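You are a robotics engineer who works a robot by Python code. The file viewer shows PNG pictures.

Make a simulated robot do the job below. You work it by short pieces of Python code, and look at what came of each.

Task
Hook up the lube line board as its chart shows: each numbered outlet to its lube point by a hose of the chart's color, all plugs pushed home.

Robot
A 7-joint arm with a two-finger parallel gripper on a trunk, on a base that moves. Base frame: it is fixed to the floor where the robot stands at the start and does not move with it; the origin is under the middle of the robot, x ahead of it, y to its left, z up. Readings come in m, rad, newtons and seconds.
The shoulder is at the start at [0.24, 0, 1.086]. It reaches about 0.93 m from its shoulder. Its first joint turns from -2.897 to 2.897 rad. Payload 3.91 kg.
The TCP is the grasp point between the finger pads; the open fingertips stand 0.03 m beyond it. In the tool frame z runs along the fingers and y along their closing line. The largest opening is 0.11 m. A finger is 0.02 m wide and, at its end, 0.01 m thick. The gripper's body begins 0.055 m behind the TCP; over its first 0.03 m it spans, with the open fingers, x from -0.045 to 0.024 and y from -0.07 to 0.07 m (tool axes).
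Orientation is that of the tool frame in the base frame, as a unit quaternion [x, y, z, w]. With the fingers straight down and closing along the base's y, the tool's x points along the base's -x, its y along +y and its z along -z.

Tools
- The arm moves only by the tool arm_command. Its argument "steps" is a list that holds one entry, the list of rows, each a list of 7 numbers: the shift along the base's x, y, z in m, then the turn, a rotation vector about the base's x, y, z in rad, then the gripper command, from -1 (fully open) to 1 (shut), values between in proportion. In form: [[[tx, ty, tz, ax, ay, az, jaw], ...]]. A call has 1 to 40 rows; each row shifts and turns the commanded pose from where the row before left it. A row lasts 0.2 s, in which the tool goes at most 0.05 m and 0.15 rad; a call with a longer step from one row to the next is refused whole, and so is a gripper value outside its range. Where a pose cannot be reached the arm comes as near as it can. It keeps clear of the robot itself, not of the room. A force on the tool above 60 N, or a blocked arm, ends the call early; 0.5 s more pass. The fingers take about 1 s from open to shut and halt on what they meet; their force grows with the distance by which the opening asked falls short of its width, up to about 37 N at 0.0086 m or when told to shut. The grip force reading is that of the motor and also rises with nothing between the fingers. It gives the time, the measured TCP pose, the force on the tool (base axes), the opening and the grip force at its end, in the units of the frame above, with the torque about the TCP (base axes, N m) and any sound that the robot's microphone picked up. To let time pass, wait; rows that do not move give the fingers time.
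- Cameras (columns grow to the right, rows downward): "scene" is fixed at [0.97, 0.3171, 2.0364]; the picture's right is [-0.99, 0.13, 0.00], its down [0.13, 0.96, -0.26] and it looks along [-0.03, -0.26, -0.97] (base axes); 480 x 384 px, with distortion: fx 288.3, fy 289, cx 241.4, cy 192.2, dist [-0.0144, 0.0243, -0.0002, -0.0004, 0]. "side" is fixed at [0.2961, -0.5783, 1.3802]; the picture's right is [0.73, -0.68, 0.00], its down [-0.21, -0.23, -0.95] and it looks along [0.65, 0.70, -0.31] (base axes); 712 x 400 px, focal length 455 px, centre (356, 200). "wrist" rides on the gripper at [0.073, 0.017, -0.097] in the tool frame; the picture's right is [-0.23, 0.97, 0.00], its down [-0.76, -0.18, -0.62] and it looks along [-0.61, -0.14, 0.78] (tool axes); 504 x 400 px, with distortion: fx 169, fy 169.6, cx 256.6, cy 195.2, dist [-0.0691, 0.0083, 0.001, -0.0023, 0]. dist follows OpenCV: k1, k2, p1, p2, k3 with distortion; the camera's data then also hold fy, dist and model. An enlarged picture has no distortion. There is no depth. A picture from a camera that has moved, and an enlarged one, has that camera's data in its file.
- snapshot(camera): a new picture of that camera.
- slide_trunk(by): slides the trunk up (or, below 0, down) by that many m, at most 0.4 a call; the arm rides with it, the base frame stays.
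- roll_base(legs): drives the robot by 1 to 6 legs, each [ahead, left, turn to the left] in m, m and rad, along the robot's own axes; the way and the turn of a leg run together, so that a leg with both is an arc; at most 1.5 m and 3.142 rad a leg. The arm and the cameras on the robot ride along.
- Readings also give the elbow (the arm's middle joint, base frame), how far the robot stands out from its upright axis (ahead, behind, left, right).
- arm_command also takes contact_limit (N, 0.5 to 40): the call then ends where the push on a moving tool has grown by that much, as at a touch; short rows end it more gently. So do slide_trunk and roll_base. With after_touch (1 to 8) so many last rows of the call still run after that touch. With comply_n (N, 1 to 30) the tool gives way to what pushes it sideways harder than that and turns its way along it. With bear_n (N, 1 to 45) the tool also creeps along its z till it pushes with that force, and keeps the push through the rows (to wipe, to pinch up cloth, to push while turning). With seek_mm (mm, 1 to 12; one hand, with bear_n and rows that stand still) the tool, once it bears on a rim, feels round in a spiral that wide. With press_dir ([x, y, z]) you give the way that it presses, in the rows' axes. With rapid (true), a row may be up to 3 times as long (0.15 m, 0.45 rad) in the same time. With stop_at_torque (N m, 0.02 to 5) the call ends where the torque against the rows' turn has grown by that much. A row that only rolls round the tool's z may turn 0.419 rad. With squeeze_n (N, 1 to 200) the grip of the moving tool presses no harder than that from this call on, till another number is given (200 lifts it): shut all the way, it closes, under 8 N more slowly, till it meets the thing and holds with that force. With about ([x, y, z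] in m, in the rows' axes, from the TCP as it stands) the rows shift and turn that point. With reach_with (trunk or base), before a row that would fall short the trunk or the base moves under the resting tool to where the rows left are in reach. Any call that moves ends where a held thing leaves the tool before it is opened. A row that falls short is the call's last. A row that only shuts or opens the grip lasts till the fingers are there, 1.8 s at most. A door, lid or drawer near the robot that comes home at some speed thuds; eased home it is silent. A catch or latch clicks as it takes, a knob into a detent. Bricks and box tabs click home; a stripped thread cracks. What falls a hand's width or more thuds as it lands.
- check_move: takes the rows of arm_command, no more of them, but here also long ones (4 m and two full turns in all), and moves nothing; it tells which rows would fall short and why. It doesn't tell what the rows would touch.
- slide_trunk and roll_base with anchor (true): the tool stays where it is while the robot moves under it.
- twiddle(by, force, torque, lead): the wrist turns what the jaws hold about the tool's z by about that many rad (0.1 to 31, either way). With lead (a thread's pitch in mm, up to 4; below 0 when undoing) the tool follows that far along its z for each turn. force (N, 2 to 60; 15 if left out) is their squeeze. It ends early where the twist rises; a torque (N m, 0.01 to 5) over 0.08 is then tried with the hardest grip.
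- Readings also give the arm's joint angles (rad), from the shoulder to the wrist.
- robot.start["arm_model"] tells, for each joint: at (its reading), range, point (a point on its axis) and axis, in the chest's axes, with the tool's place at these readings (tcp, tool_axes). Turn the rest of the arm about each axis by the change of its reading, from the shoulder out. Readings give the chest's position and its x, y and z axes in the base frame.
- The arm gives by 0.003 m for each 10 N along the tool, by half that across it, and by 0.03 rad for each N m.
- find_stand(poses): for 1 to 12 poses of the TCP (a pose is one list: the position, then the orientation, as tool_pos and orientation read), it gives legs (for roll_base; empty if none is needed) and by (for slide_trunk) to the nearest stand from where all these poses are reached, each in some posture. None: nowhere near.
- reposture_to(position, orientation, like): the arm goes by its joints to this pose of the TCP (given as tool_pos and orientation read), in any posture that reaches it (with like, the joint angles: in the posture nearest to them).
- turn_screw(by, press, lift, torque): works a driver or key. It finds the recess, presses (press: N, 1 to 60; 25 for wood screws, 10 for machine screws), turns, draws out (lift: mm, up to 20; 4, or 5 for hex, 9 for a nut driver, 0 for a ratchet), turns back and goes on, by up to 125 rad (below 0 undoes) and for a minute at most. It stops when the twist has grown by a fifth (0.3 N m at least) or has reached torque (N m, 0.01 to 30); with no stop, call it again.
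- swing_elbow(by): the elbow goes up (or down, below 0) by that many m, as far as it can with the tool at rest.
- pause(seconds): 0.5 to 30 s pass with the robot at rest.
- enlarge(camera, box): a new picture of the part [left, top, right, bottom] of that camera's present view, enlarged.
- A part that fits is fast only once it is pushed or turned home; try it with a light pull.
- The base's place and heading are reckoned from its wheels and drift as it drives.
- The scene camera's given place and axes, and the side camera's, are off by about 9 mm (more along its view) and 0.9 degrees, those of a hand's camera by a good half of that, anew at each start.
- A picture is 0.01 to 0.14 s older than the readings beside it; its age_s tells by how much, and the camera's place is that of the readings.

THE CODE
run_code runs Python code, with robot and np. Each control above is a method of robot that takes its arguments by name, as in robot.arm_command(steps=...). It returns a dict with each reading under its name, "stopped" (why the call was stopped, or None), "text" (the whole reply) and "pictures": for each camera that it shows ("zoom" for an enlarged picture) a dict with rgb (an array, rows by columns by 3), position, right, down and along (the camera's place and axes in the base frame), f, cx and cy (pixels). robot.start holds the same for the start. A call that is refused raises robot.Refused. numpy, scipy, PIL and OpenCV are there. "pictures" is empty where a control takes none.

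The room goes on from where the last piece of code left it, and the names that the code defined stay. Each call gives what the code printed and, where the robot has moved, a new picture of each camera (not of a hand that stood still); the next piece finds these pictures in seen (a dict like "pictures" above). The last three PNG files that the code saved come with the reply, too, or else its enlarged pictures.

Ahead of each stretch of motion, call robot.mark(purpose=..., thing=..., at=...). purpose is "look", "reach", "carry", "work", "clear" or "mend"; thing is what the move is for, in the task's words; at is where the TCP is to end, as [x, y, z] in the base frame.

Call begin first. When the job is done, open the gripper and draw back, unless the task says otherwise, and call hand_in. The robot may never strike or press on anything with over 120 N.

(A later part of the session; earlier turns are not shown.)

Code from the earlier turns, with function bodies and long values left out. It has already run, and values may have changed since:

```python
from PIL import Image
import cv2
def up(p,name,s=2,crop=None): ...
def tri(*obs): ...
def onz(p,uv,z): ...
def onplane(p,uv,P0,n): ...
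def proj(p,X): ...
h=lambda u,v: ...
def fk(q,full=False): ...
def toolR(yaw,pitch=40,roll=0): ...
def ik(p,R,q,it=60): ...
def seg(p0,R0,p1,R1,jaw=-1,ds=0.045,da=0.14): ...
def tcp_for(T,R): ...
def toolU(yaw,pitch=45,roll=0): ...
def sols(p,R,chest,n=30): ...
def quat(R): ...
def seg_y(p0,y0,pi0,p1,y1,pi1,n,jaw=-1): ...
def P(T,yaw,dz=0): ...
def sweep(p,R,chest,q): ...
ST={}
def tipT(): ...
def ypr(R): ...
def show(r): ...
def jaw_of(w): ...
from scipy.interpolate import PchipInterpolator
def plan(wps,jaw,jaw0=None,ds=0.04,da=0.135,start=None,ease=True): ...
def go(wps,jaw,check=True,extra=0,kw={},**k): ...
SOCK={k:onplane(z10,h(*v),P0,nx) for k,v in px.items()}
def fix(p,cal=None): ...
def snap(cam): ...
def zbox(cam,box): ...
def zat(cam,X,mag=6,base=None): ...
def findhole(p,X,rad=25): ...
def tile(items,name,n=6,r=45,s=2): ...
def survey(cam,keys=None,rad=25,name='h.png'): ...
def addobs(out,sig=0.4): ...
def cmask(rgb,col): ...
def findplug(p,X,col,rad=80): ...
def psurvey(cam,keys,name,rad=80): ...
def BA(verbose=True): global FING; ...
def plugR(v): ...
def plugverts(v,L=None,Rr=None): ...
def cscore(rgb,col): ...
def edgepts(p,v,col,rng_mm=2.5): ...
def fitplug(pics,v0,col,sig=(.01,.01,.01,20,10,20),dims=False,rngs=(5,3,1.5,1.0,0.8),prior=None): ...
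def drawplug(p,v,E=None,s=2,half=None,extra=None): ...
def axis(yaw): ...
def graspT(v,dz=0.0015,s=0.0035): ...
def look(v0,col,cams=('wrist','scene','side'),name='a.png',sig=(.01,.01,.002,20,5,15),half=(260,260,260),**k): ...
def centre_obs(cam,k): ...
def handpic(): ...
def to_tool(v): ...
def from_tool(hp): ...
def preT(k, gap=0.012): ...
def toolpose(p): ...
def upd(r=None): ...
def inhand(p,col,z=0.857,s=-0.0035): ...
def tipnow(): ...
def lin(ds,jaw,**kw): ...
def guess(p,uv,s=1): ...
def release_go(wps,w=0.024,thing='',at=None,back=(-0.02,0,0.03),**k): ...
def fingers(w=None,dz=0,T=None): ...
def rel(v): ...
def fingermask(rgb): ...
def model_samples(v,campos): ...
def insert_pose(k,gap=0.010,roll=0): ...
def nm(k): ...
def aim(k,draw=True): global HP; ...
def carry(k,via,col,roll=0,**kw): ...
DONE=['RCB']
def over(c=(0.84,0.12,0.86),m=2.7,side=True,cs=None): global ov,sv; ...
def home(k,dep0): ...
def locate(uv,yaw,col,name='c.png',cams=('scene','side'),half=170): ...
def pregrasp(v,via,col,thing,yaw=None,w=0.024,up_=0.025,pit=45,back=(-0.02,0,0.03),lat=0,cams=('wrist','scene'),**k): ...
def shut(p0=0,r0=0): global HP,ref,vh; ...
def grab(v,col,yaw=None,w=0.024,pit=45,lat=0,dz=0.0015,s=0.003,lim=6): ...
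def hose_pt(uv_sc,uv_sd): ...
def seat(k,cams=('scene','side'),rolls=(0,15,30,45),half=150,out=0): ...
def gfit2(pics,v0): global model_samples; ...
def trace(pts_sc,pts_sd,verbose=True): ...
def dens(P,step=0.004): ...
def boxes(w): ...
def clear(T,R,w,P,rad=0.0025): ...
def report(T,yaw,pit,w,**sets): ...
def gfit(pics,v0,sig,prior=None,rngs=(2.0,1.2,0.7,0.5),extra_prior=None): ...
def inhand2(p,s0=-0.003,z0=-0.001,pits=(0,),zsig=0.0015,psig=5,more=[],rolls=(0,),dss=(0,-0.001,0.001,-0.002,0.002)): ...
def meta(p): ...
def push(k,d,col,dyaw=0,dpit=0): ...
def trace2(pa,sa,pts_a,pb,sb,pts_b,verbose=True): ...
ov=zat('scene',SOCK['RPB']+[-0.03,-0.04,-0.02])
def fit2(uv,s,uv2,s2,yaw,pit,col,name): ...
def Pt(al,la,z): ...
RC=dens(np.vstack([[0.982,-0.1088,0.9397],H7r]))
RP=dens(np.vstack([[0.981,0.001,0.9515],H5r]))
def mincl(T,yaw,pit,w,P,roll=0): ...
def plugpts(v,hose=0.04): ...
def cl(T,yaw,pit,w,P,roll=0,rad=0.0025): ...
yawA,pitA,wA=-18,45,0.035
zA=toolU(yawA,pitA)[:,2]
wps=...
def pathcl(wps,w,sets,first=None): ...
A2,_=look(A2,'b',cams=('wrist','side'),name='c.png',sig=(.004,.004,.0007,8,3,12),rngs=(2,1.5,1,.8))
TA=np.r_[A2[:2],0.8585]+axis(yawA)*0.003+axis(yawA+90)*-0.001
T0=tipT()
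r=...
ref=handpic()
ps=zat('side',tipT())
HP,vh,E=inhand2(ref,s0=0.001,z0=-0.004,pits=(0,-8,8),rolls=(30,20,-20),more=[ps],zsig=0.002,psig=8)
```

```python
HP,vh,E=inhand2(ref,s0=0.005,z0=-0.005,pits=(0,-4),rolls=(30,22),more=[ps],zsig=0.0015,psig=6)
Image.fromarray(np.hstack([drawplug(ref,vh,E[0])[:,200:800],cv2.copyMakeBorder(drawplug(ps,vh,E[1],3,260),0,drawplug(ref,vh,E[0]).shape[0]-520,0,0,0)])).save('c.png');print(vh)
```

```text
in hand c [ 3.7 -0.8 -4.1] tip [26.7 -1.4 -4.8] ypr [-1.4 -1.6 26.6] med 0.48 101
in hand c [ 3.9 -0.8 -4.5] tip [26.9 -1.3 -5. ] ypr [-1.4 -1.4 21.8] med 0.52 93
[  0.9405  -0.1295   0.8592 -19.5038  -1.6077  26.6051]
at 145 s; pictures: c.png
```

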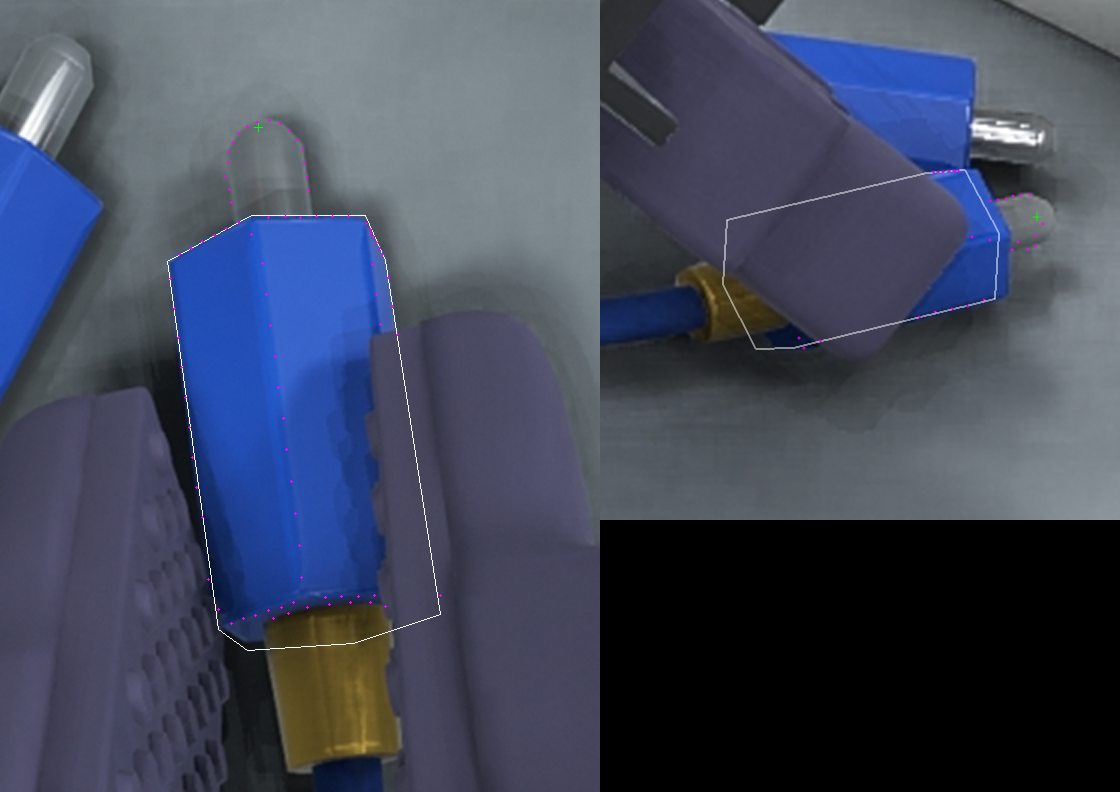

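```python
sv0=zat('side',np.array((0.86,0.1,0.9)),2.8)
print('h5');h5=trace2(ov,2.2,[(458,688),(490,686),(515,678),(527,655),(532,620),(538,575),(545,540),(558,516)],sv0,2,[(780,55),(760,58),(730,68),(712,90),(708,125),(718,175),(738,235),(765,300),(790,365),(805,420),(803,470),(790,505)])
print('h7');h7=trace2(ov,2.2,[(458,704),(520,702),(570,702),(598,694),(609,672),(602,635),(580,600),(548,572),(522,545),(512,510),(510,475)],sv0,2,[(770,152),(760,155),(720,172),(680,190),(640,210),(612,240),(606,270),(625,305),(670,340),(715,362),(765,378),(820,398),(865,422),(895,450),(898,475)])
print('lpb');hl=trace2(ov,2.2,[(545,843),(543,750),(540,680),(540,610),(548,555),(560,522)],sv0,2,[(565,150),(585,188),(630,222),(690,268),(735,310),(770,360),(790,410),(790,480),(792,530)])
print('h9');h9=trace2(ov,2.2,[(470,696),(500,690),(520,660),(535,600),(545,540),(543,500),(537,445)],sv0,2,[(760,257),(738,272),(727,300),(728,335),(745,358),(780,390),(820,425),(855,455),(885,505),(908,550)])
p=zat('scene',np.array([0.90,0.09,0.92]),6);up(p,'a.png',2.2)
```

```text
h5
   (458, 688) [0.938 0.141 0.807] [0.0, 0.0]
   (490, 686) [0.924 0.159 0.93 ] [0.0, 0.0]
   (515, 678) [0.913 0.164 0.982] [0.0, 0.0]
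   (527, 655) [0.906 0.155 0.993] [0.0, 0.0]
   (532, 620) [0.898 0.13  0.951] [0.0, 0.0]
   (538, 575) [0.89  0.101 0.93 ] [0.0, 0.0]
   (545, 540) [0.882 0.079 0.914] [0.0, 0.0]
   (558, 516) [0.884 0.094 1.038] [0.0, 0.0]
h7
   (458, 704) [0.944 0.171 0.956] [0.0001, 0.0001]
   (520, 702) [0.91  0.173 0.952] [0.0001, 0.0001]
   (570, 702) [0.88  0.17  0.903] [0.0, 0.0]
   (598, 694) [0.867 0.172 0.938] [0.0001, 0.0001]
   (609, 672) [0.86  0.162 0.946] [0.0, 0.0]
   (602, 635) [0.859 0.137 0.92 ] [0.0001, 0.0001]
   (580, 600) [0.873 0.127 0.978] [0.0002, 0.0002]
   (548, 572) [0.889 0.112 0.989] [0.0001, 0.0001]
   (522, 545) [0.895 0.076 0.898] [0.0004, 0.0004]
   (512, 510) [0.897 0.055 0.896] [0.0003, 0.0003]
   (510, 475) [0.895 0.034 0.892] [0.0001, 0.0001]
lpb
   (545, 843) [0.906 0.247 0.937] [0.0001, 0.0001]
   (543, 750) [0.9   0.197 0.928] [0.0, 0.0]
   (540, 680) [0.896 0.159 0.925] [0.0, 0.0]
   (540, 610) [0.891 0.119 0.918] [0.0, 0.0]
   (548, 555) [0.881 0.087 0.909] [0.0001, 0.0001]
   (560, 522) [0.871 0.068 0.905] [0.0, 0.0]
h9
   (470, 696) [0.935 0.161 0.914] [0.0, 0.0]
   (500, 690) [0.918 0.158 0.903] [0.0, 0.0]
   (520, 660) [0.904 0.143 0.901] [0.0, 0.0]
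   (535, 600) [0.894 0.117 0.941] [0.0, 0.0]
   (545, 540) [0.881 0.076 0.901] [0.0001, 0.0001]
   (543, 500) [0.879 0.052 0.898] [0.0002, 0.0002]
   (537, 445) [0.876 0.014 0.878] [0.0001, 0.0001]
at 145 s; pictures: a.png
```

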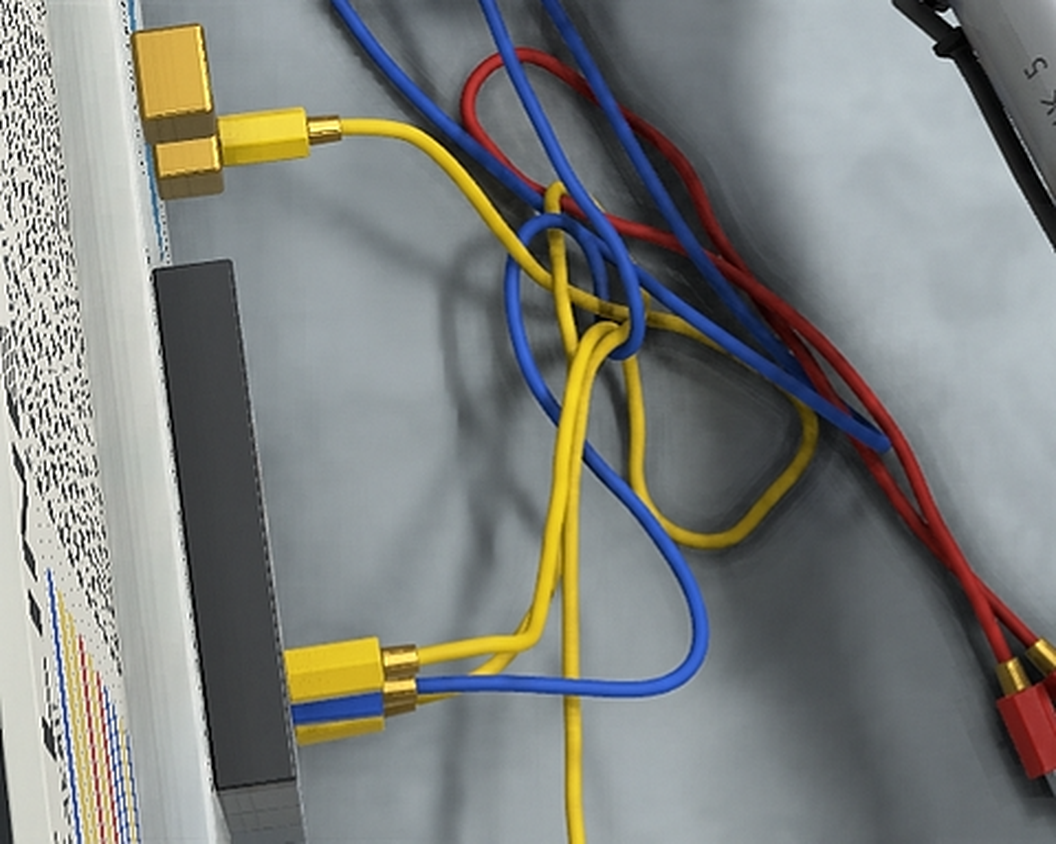

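```python
p=zat('side',np.array([0.80,0.08,0.865]),6);up(p,'a.png',2.4)
p2=zat('scene',np.array([0.80,0.08,0.865]),6);im=Image.fromarray(p2['rgb']).crop((80,40,400,344)).resize((1280,1216),Image.LANCZOS);im.save('b.png')
```

```text
at 145 s; pictures: a.png, b.png
```

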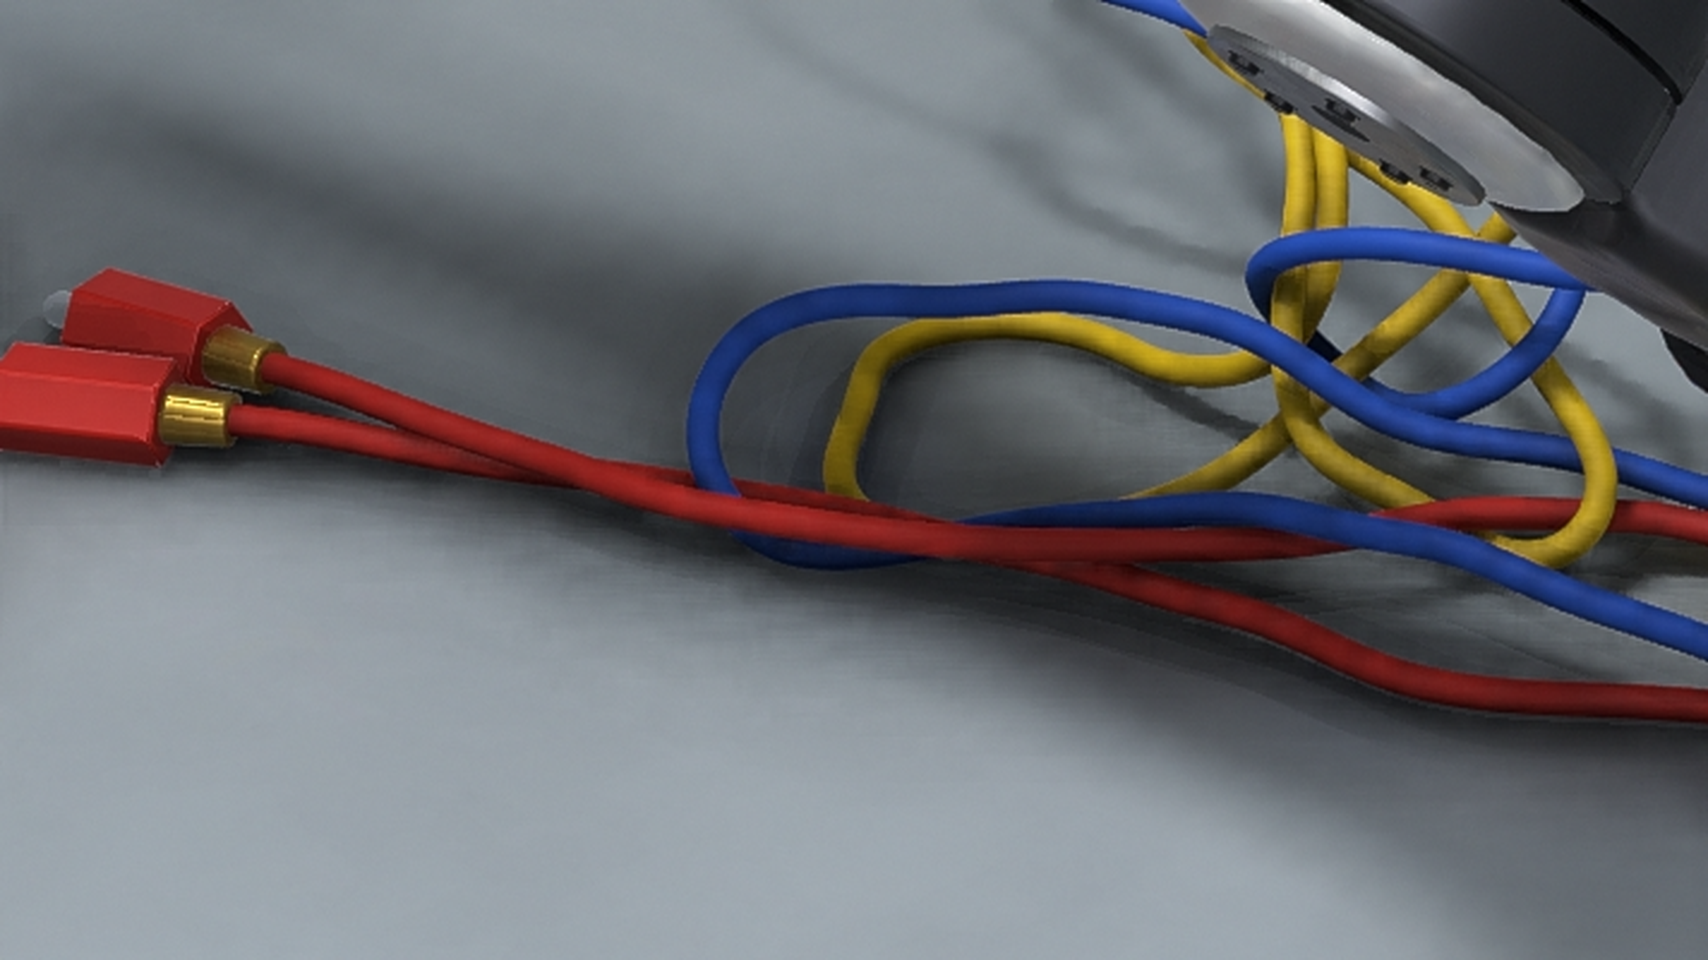

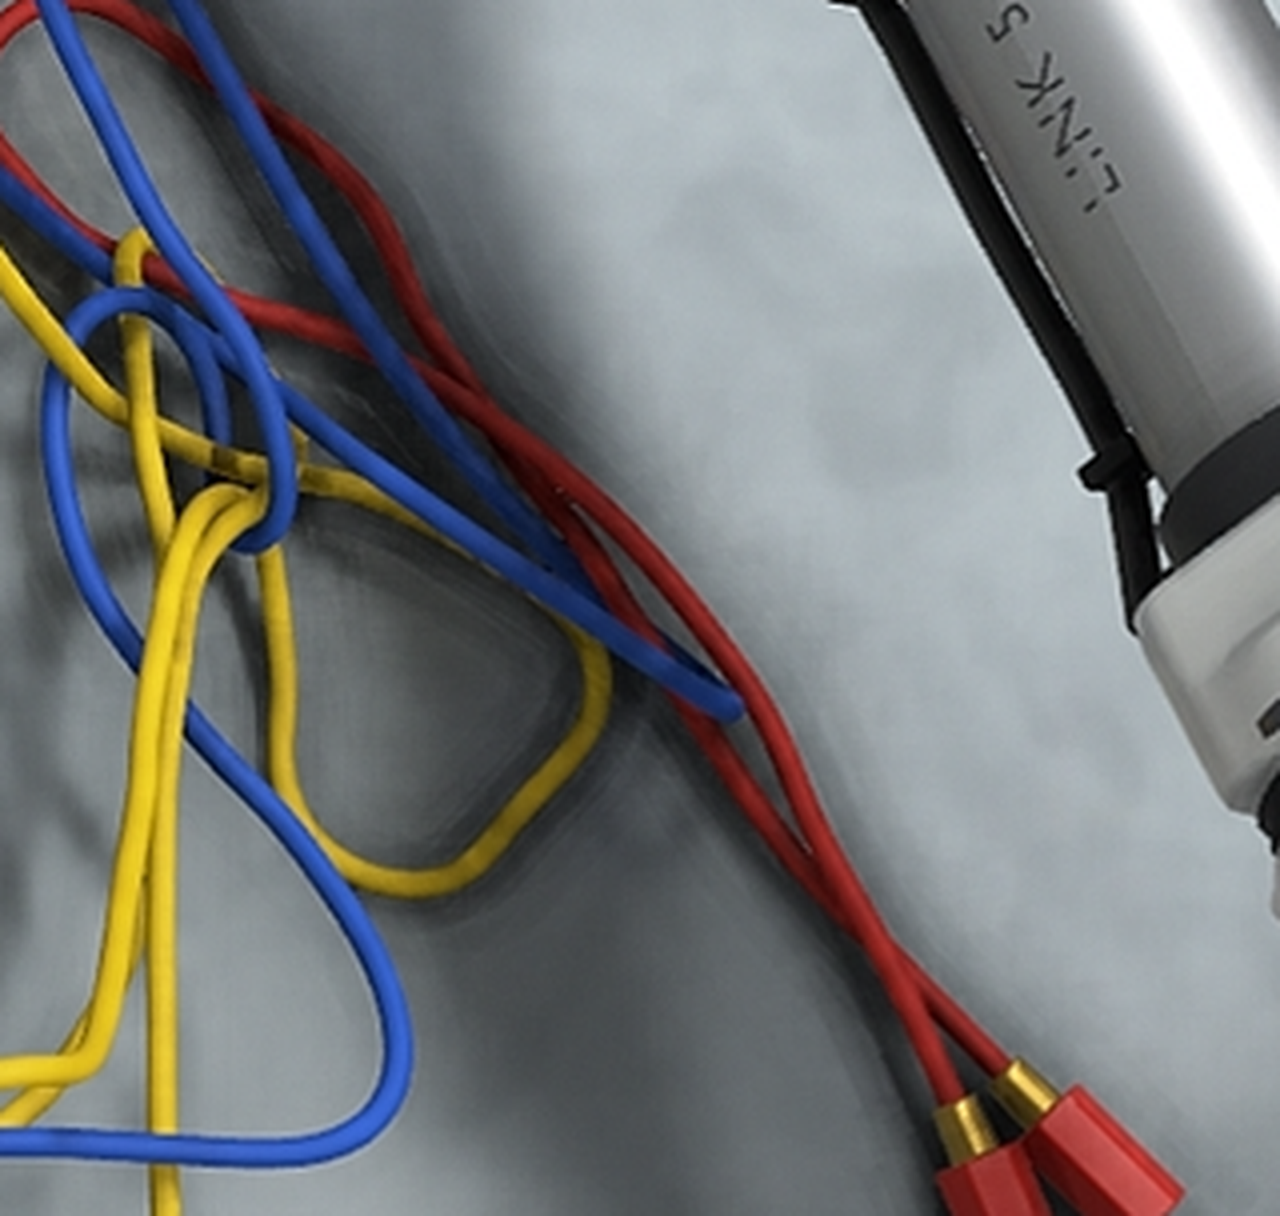

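```python
h5=dens([(0.98,0.169,1.0),(0.944,0.169,0.999),(0.925,0.168,0.995),(0.912,0.163,0.984),(0.905,0.15,0.97),(0.898,0.13,0.951),(0.89,0.101,0.93),(0.882,0.079,0.914),(0.87,0.06,0.902)])
h7=dens([(0.98,0.169,0.956),(0.944,0.171,0.956),(0.91,0.173,0.952),(0.88,0.173,0.944),(0.866,0.17,0.936),(0.858,0.155,0.927),(0.859,0.137,0.92),(0.87,0.112,0.91),(0.883,0.093,0.903),(0.895,0.076,0.898),(0.897,0.055,0.896),(0.895,0.034,0.892)])
hl=dens(hl);BLKp=np.array([(0.98,y,z) for y in np.arange(0.08,0.21,0.005) for z in np.arange(0.881,1.12,0.005)])
for roll in(-45,-30,-15,0,15,30,45,60):
    T,yw,pt,ro=insert_pose('10',gap=-0.010,roll=roll);R=toolU(yw,pt,ro);hc=T-0.085*R[:,2]
    s='roll %d housing %s '%(roll,hc.round(3))
    for gap in(-0.01,0.01):
        T=insert_pose('10',gap=gap,roll=roll)[0]
        for n,P in dict(h5=h5,h7=h7,hl=hl,RP=RP,RC=RC,blk=BLKp).items():
            c,k=cl(T,yw,pt,0.024 if gap<0 else 0.013,P,ro)
            if c<0.01:s+=' %s %.0f %s;'%(n,c*1000,k)
        s+=' || '
    print(s)
```

```text
roll -45 housing [0.9   0.165 0.955]  h5 -7 finR; h7 -13 housing; hl -7 housing; blk 7 tipR; ||  h5 -1 finR; h7 -8 finL; hl -5 finL; || 
roll -30 housing [0.9   0.152 0.965]  h5 -6 housing; h7 -9 housing; hl 6 housing; blk 7 tipR; ||  h5 -8 finR; h7 -1 housing; hl 2 finL; || 
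roll -15 housing [0.901 0.138 0.972]  h5 -5 housing; h7 -2 housing; blk 7 tipR; ||  h5 -3 finL; h7 6 housing; hl 9 finL; || 
roll 0 housing [0.901 0.122 0.974]  h5 -6 finL; h7 9 housing; blk 7 tipR; ||  h5 -8 finL; || 
roll 15 housing [0.902 0.106 0.973]  h5 3 finL; blk 7 tipR; ||  h5 -4 finL; || 
roll 30 housing [0.902 0.091 0.967]  blk 6 tipR; ||  h5 1 finL; || 
roll 45 housing [0.903 0.078 0.957]  h5 7 bulge; RP 8 housing; blk 6 tipR; ||  h5 6 finL; || 
roll 60 housing [0.903 0.068 0.945]  h5 -0 bulge; h7 -2 housing; hl 3 bulge; RP -9 housing; RC -0 housing; blk 7 tipR; ||  h5 -2 housing; h7 8 housing; hl 5 housing; RP -3 housing; RC -2 housing; ||
at 145 s; pictures: none, as the robot has not moved
```

```python
ip=insert_pose('10',roll=35);print(ip)
via=[([0.905,-0.128,0.872],-17,46,0),([0.855,-0.115,0.905],-12,46,5),([0.84,-0.05,0.965],-5,46,18),([0.875,0.05,0.975],0,46,33),([0.922,0.103,0.945],ip[1],ip[2],35)]
pathcl(via+[ip],0.013,dict(RC=RC,RP=RP,h5=h5,h7=h7,hl=hl))
d=carry('10',via,'blue',roll=35,kw=dict(contact_limit=6)) if False else None
rows=plan(via+[ip],1.0,ds=0.03,da=0.11);print(len(rows),robot.check_move(steps=[rows])['text'])
```

```text
(array([0.9436, 0.121 , 0.9165]), np.float64(1.8552821753211657), np.float64(47.130355395678386), 35)
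RC 8.0 housing [  0.937  -0.128   0.863 -18.145  45.52   -0.135]
RP 25.9 housing [ 0.944  0.121  0.917  1.855 47.13  35.   ]
h5 2.5 finL [ 0.944  0.121  0.917  1.855 47.13  35.   ]
h7 25.3 finR [ 0.944  0.121  0.917  1.855 47.13  35.   ]
hl 19.5 housing [ 0.944  0.121  0.917  1.855 47.13  35.   ]
14 every row is in reach
at 145 s; pictures: scene, wrist, side
```

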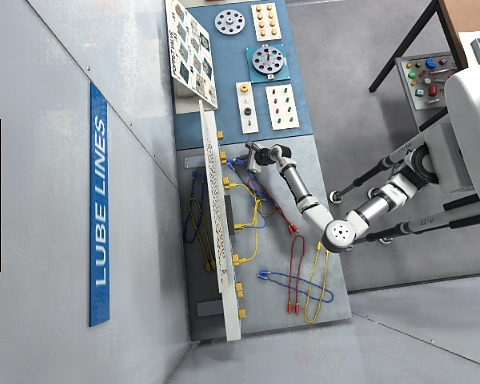

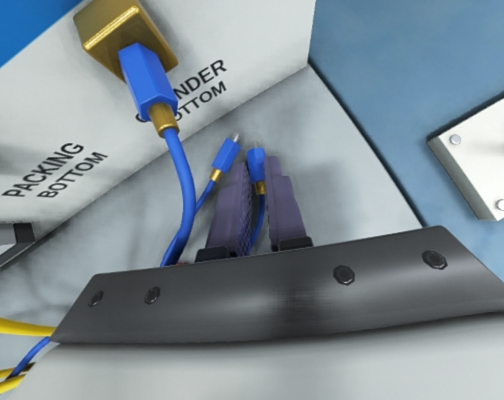

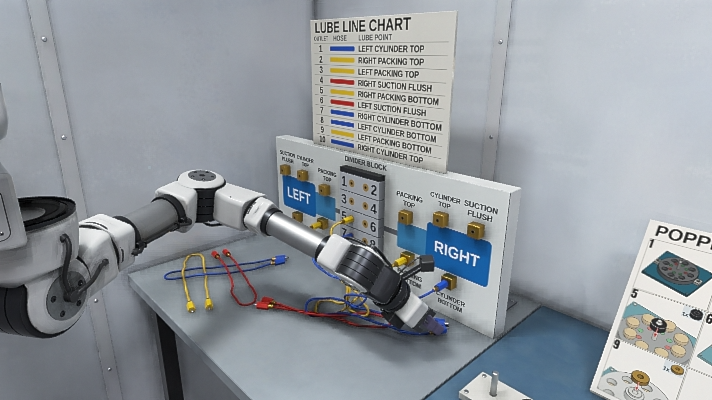

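```python
d=carry('10',via,'blue',roll=35)
over((0.88,0.05,0.9),3.2)
Image.open('aim.png').save('c.png')
```

```text
t 148.1 stop None | T [0.9415 0.1205 0.9124] ypr [ 2.1 46.9 35.1] F [0.3, -0.6, 2.2] M [-0.02, -0.03, 0.01] w 0.0126 gf 37.2
   q [-0.831, 1.843, 1.873, 2.044, 2.435, 1.44, -1.182] elbow [0.6006, 0.3108, 1.1776] chest [0.2419, 0.0768, 1.0911] []
hole-tip mm [10.5 -1.4  4.2] by map [12.2  0.4  4.2] plug ypr [ 1.1 -1.  61.9]
at 148 s; pictures: scene, wrist, side, a.png, b.png, c.png
```

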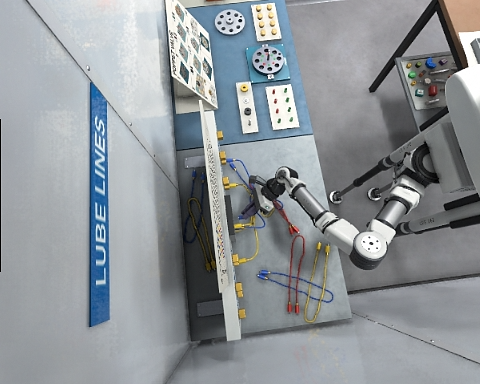

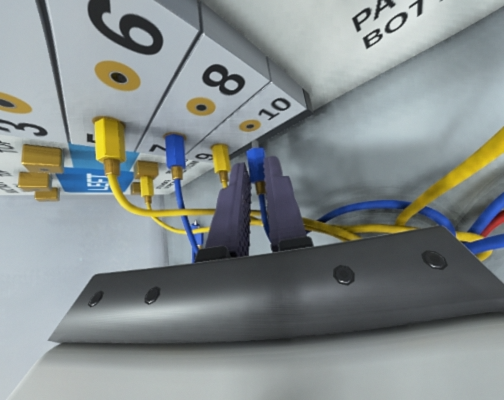

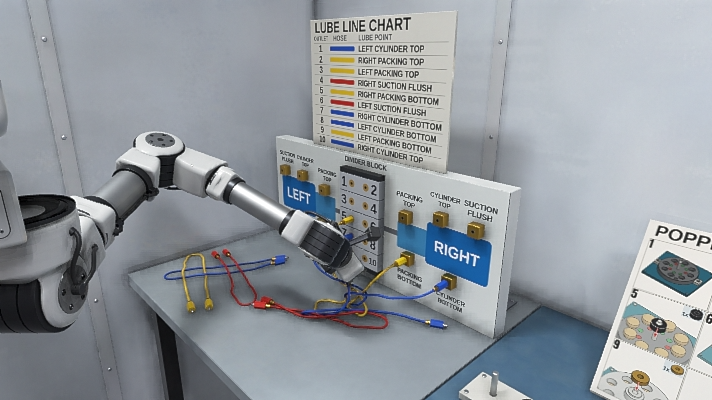

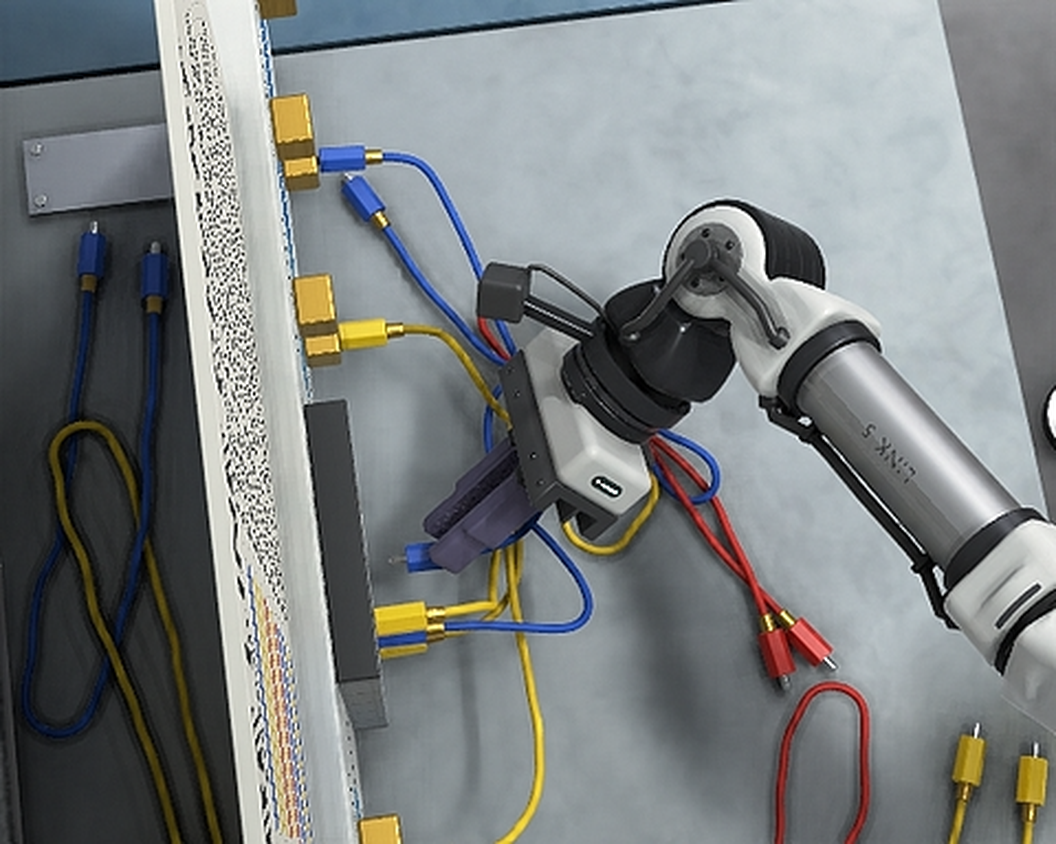

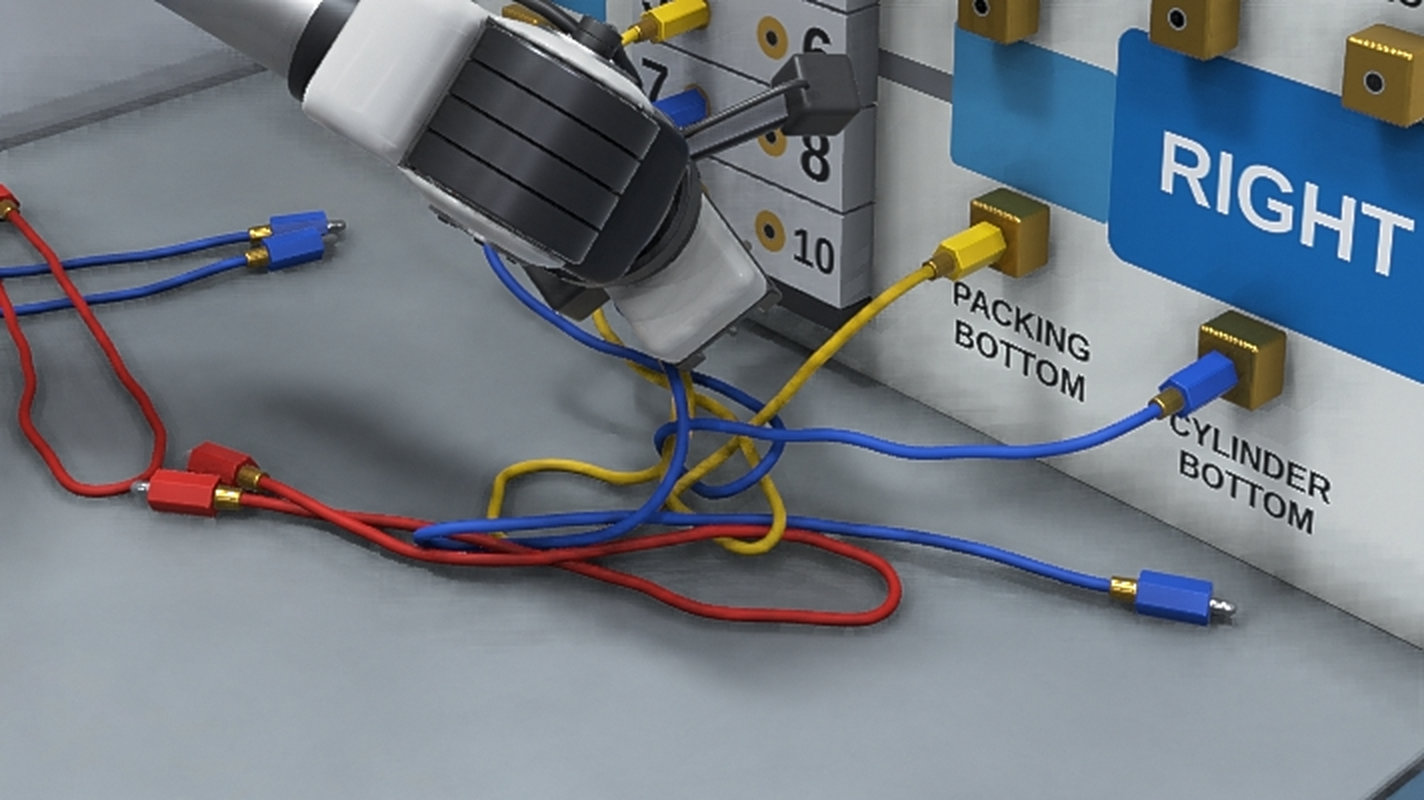

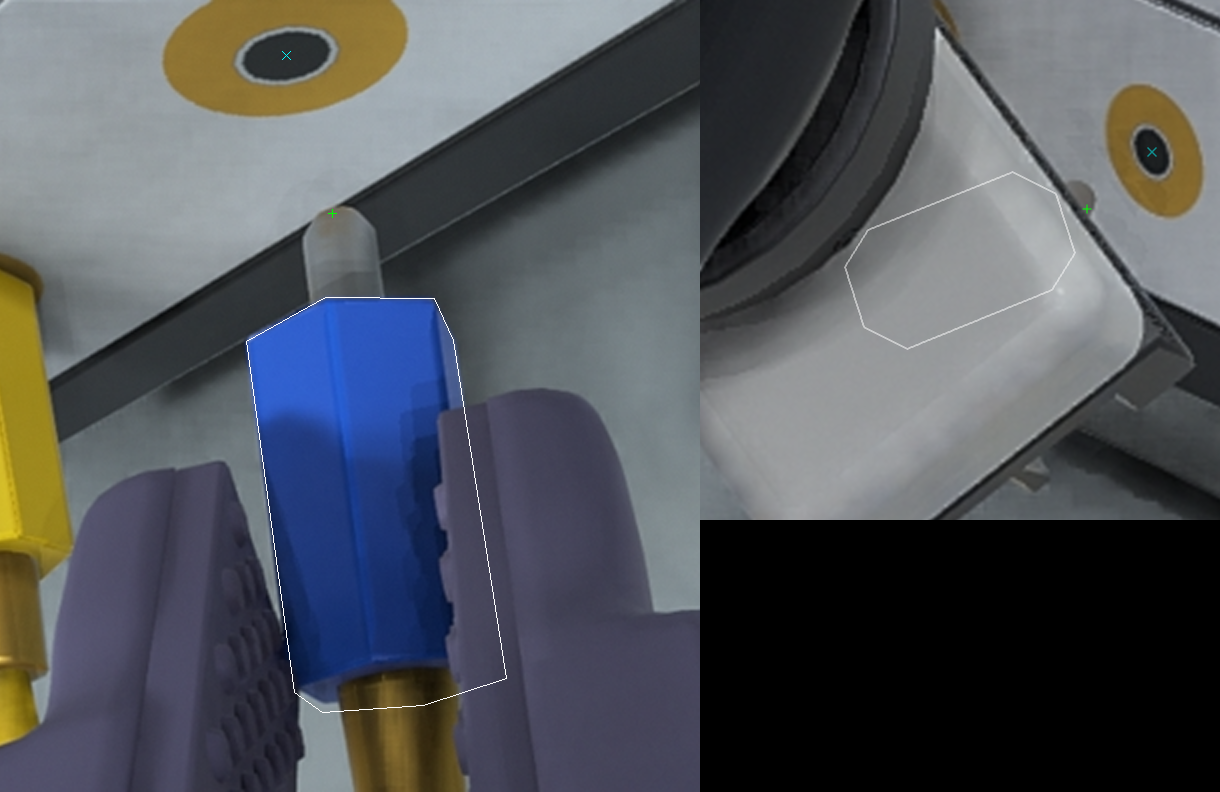

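```python
pw=zbox('wrist',[212,118,300,188]);ps=zat('side',SOCK['10']);pc=zat('scene',tipnow())
bw=findhole(pw,SOCK['10'],30);bs=findhole(ps,SOCK['10'],30);print(bw,bs)
X,e=tri((fix(pw),bw[1]),(fix(ps),bs[1]));print(X,e,(X-SOCK['10'])*1000,(X-tipnow())*1000)
vv=from_tool(HP)
Image.fromarray(np.hstack([drawplug(ps,vv,s=5,half=300,extra=[SOCK['10']]),drawplug(pc,vv,s=5,half=300,extra=[SOCK['10']])])).save('c.png')
```

```text
(np.float64(10.802109125680369), array([217.594 ,  50.8906]), np.float64(0.7692541753078947)) (np.float64(0.09798615260966437), array([356.0416, 200.141 ]), np.float64(0.7932317085246289))
[0.9767 0.1192 0.915 ] [0.0001, 0.0001] [-3.7131 -3.9809  2.5915] [ 8.4504 -3.5876  6.7504]
at 148 s; pictures: c.png
```

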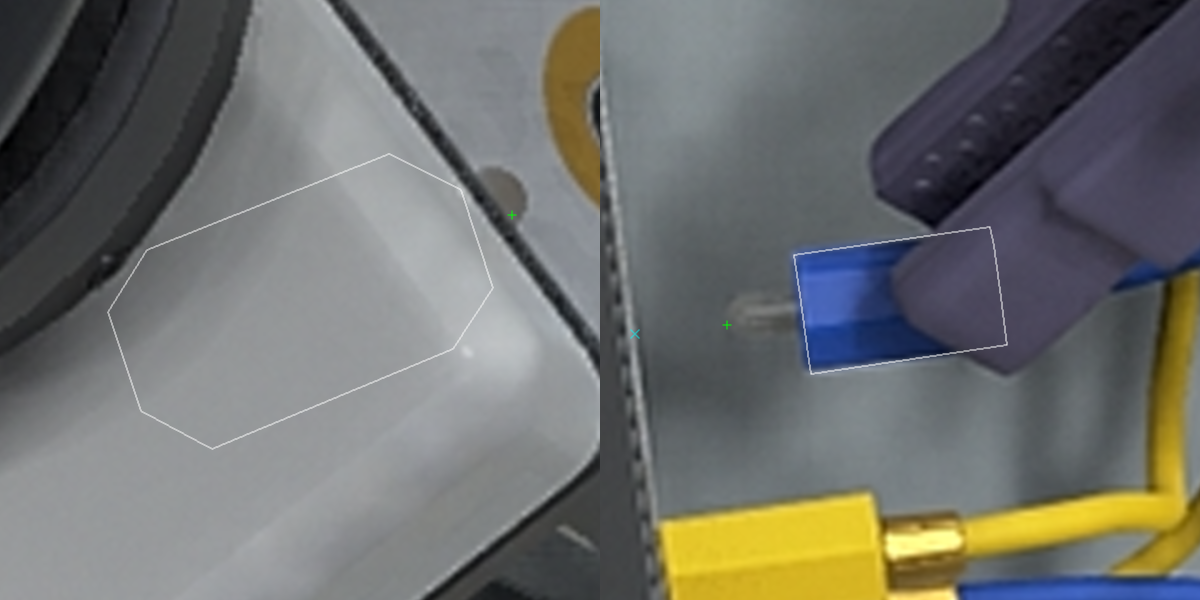

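```python
ok=push('10',np.array([0.0113,0.0002,0.0022]),'blue');print(ok,DONE)
over((0.86,0.1,0.9),2.7)
```

```text
t 149.5 stop None | T [0.9577 0.1209 0.9161] ypr [ 2.2 46.5 35.2] F [-6.8, 0.6, 0.3] M [0.03, 0.17, 0.19] w 0.0126 gf 36.9
   q [-0.806, 1.836, 1.869, 1.981, 2.417, 1.421, -1.15] elbow [0.6083, 0.3075, 1.1776] chest [0.2414, 0.0768, 1.0912] []
   depth 4.8
t 150.6 stop None | T [0.9629 0.1199 0.9167] ypr [ 2.1 45.8 35.1] F [-21.2, 1.7, 1.6] M [-0.01, 0.38, 0.33] w 0.0126 gf 37.6
   q [-0.792, 1.833, 1.868, 1.953, 2.403, 1.417, -1.133] elbow [0.6134, 0.3019, 1.1738] chest [0.2429, 0.0771, 1.0923] [('heard', 'snap')]
   >> heard: snap
   depth 10.1 snap True
t 151.5 stop None | T [0.9633 0.1196 0.9156] ypr [ 2.  47.2 35.1] F [5.0, -1.1, -1.0] M [-0.01, -0.07, -0.07] w 0.0126 gf 36.9
   q [-0.806, 1.833, 1.869, 1.974, 2.433, 1.408, -1.147] elbow [0.6079, 0.3073, 1.1759] chest [0.2434, 0.0773, 1.0918] []
   pull 5.0 depth 10.4
True ['RCB', 'LPB', '9', '7', 'RPB', '5', '10']
at 152 s; pictures: scene, wrist, side, in.png, a.png, b.png
```

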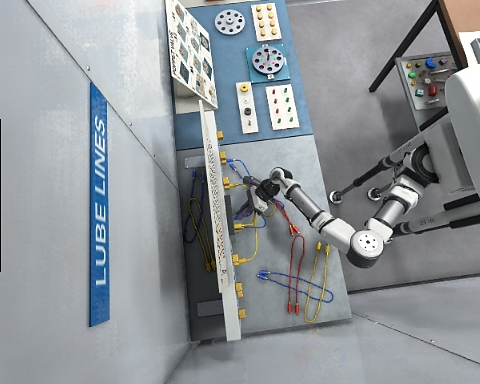

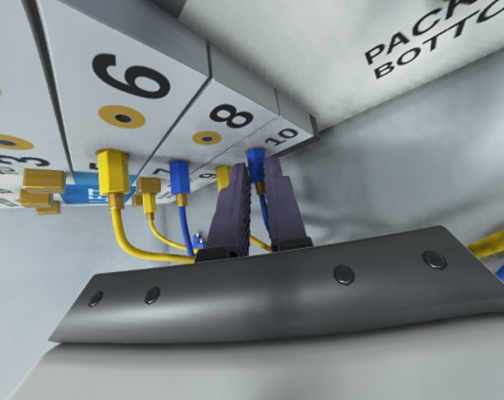

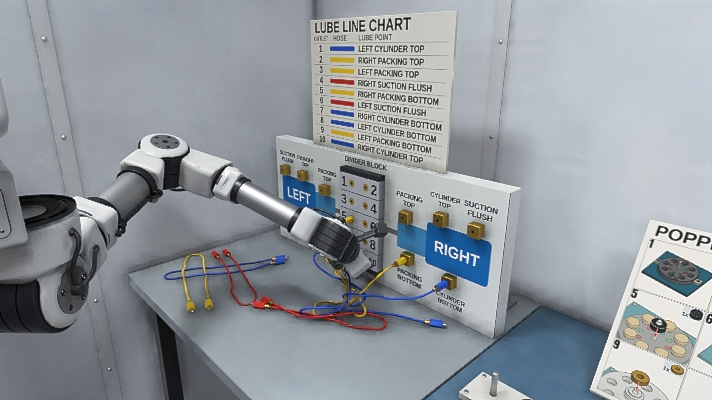

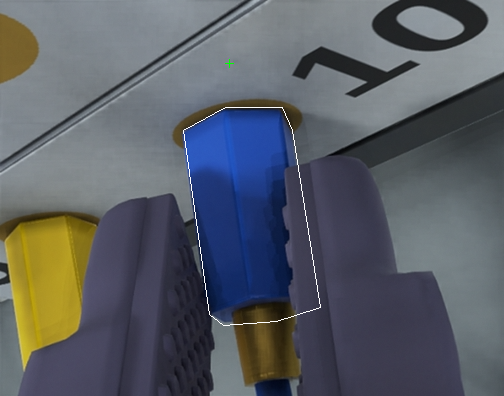

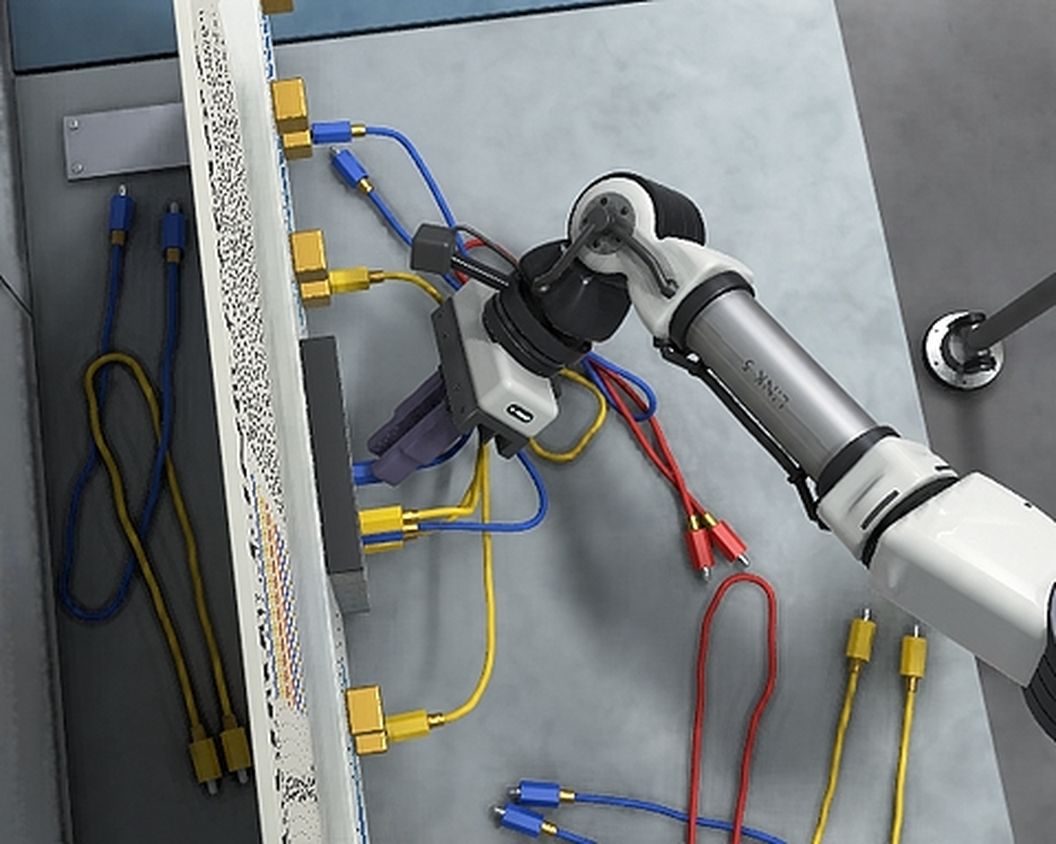

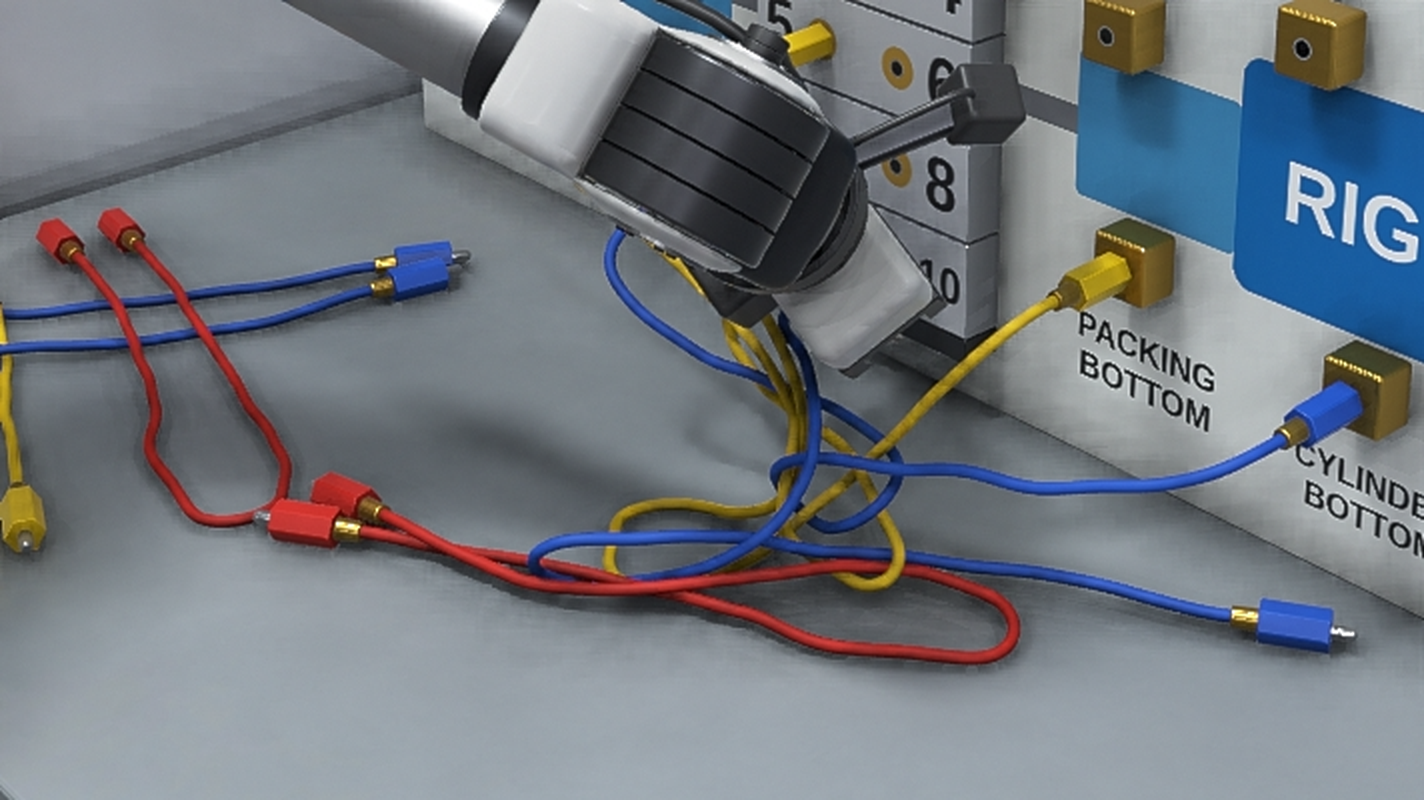

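```python
H7r=trace([(370,130),(385,132),(400,139),(413,158),(427,185),(445,220)],[(1290,436),(1250,458),(1210,478),(1150,487),(1100,488),(1040,487),(1000,478),(950,470),(890,467),(830,459),(790,461),(778,472)])
RC=dens(np.vstack([[0.982,-0.1088,0.9397],H7r,[[0.884,-0.012,0.906],[0.874,0.011,0.903],[0.863,0.035,0.9]]]))
A1=locate((349,167),-57,'b',name='a.png');PA1=plugpts(A1)
RCp=plugpts(np.r_[SOCK['RCB']-[0.014,0,0.001],0,4,0],hose=0)
for pit in(50,55,60,65,70):
  for yaw in(-15,-10,-5,0,5,10):
      best=None
      for w in(0.034,0.04):
       for s in(0.002,0.005,0.008):
        for lat in(-0.009,-0.006,-0.003,0,0.003):
            T=np.r_[A1[:2],0.8595]+axis(yaw)*s+axis(yaw+90)*lat
            a,b=cl(T,yaw,pit,w,RC),cl(T,yaw,pit,w,PA1,rad=0)
            sc=min(a[0],b[0])
            if best is None or sc>best[0]: best=(sc,w,s,lat,[(round(1000*float(x[0]),1),x[1]) for x in(a,b)])
      print(pit,yaw,best[1:])
```

```text
(370, 130) [ 0.942 -0.108  0.937] [0.0003, 0.0003]
(385, 132) [ 0.932 -0.105  0.935] [0.0002, 0.0002]
(400, 139) [ 0.922 -0.101  0.93 ] [0.0001, 0.0001]
(413, 158) [ 0.914 -0.088  0.924] [0.0001, 0.0001]
(427, 185) [ 0.907 -0.07   0.917] [0.0002, 0.0002]
(445, 220) [ 0.897 -0.045  0.91 ] [0.0003, 0.0003]
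plug [  0.9579  -0.11     0.8576 -57.4609  -0.4315   5.7472] sd [0.0001 0.0001 0.0001 0.6517 0.5318 1.4205] rms 0.53 [60, 67]
50 -15 (0.034, 0.002, -0.009, [(-6.4, 'housing'), (-3.9, 'tipL')])
50 -10 (0.04, 0.002, -0.009, [(-2.8, 'finL'), (-3.3, 'tipL')])
50 -5 (0.04, 0.005, -0.006, [(-2.1, 'housing'), (-1.8, 'tipL')])
50 0 (0.034, 0.008, -0.003, [(-0.7, 'housing'), (-1.6, 'tipL')])
50 5 (0.04, 0.005, 0.003, [(0.2, 'finL'), (-0.0, 'tipL')])
50 10 (0.04, 0.008, 0.003, [(2.0, 'finL'), (-1.3, 'tipR')])
55 -15 (0.034, 0.002, -0.009, [(-6.5, 'housing'), (-4.1, 'tipL')])
55 -10 (0.04, 0.002, -0.006, [(-3.6, 'housing'), (-3.1, 'tipL')])
55 -5 (0.04, 0.002, 0, [(-1.0, 'housing'), (-0.9, 'tipL')])
55 0 (0.04, 0.005, 0.003, [(1.1, 'housing'), (0.0, 'tipL')])
55 5 (0.04, 0.008, 0.003, [(3.1, 'housing'), (-0.5, 'tipR')])
55 10 (0.04, 0.008, 0.003, [(7.2, 'housing'), (-1.3, 'tipR')])
60 -15 (0.034, 0.002, -0.009, [(-5.9, 'housing'), (-4.6, 'tipL')])
60 -10 (0.04, 0.002, -0.006, [(-2.8, 'housing'), (-3.5, 'tipL')])
60 -5 (0.04, 0.002, 0.003, [(-1.0, 'housing'), (-1.0, 'tipL')])
60 0 (0.04, 0.008, 0.003, [(-0.5, 'housing'), (0.2, 'tipL')])
60 5 (0.04, 0.008, 0.003, [(4.3, 'housing'), (-0.9, 'tipL')])
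60 10 (0.04, 0.008, 0.003, [(8.9, 'housing'), (-2.0, 'tipL')])
65 -15 (0.034, 0.002, -0.009, [(-5.0, 'housing'), (-4.6, 'tipL')])
65 -10 (0.04, 0.002, -0.003, [(-2.8, 'housing'), (-2.7, 'tipL')])
65 -5 (0.04, 0.005, 0.003, [(-1.7, 'housing'), (-1.0, 'tipL')])
65 0 (0.04, 0.008, 0.003, [(1.0, 'housing'), (-1.0, 'tipL')])
65 5 (0.04, 0.008, 0.003, [(6.2, 'housing'), (-2.0, 'tipL')])
65 10 (0.04, 0.008, 0.003, [(11.6, 'housing'), (-3.0, 'tipL')])
70 -15 (0.04, 0.002, -0.006, [(-4.1, 'housing'), (-3.8, 'tipL')])
70 -10 (0.04, 0.005, -0.003, [(-2.1, 'housing'), (-2.8, 'tipL')])
70 -5 (0.04, 0.008, 0.003, [(-1.7, 'housing'), (-2.0, 'finL')])
70 0 (0.04, 0.008, 0.003, [(3.5, 'housing'), (-2.4, 'tipL')])
70 5 (0.04, 0.008, 0.003, [(9.9, 'housing'), (-3.5, 'tipL')])
70 10 (0.04, 0.008, 0.003, [(16.1, 'housing'), (-4.4, 'tipL')])
at 152 s; pictures: a.png
```

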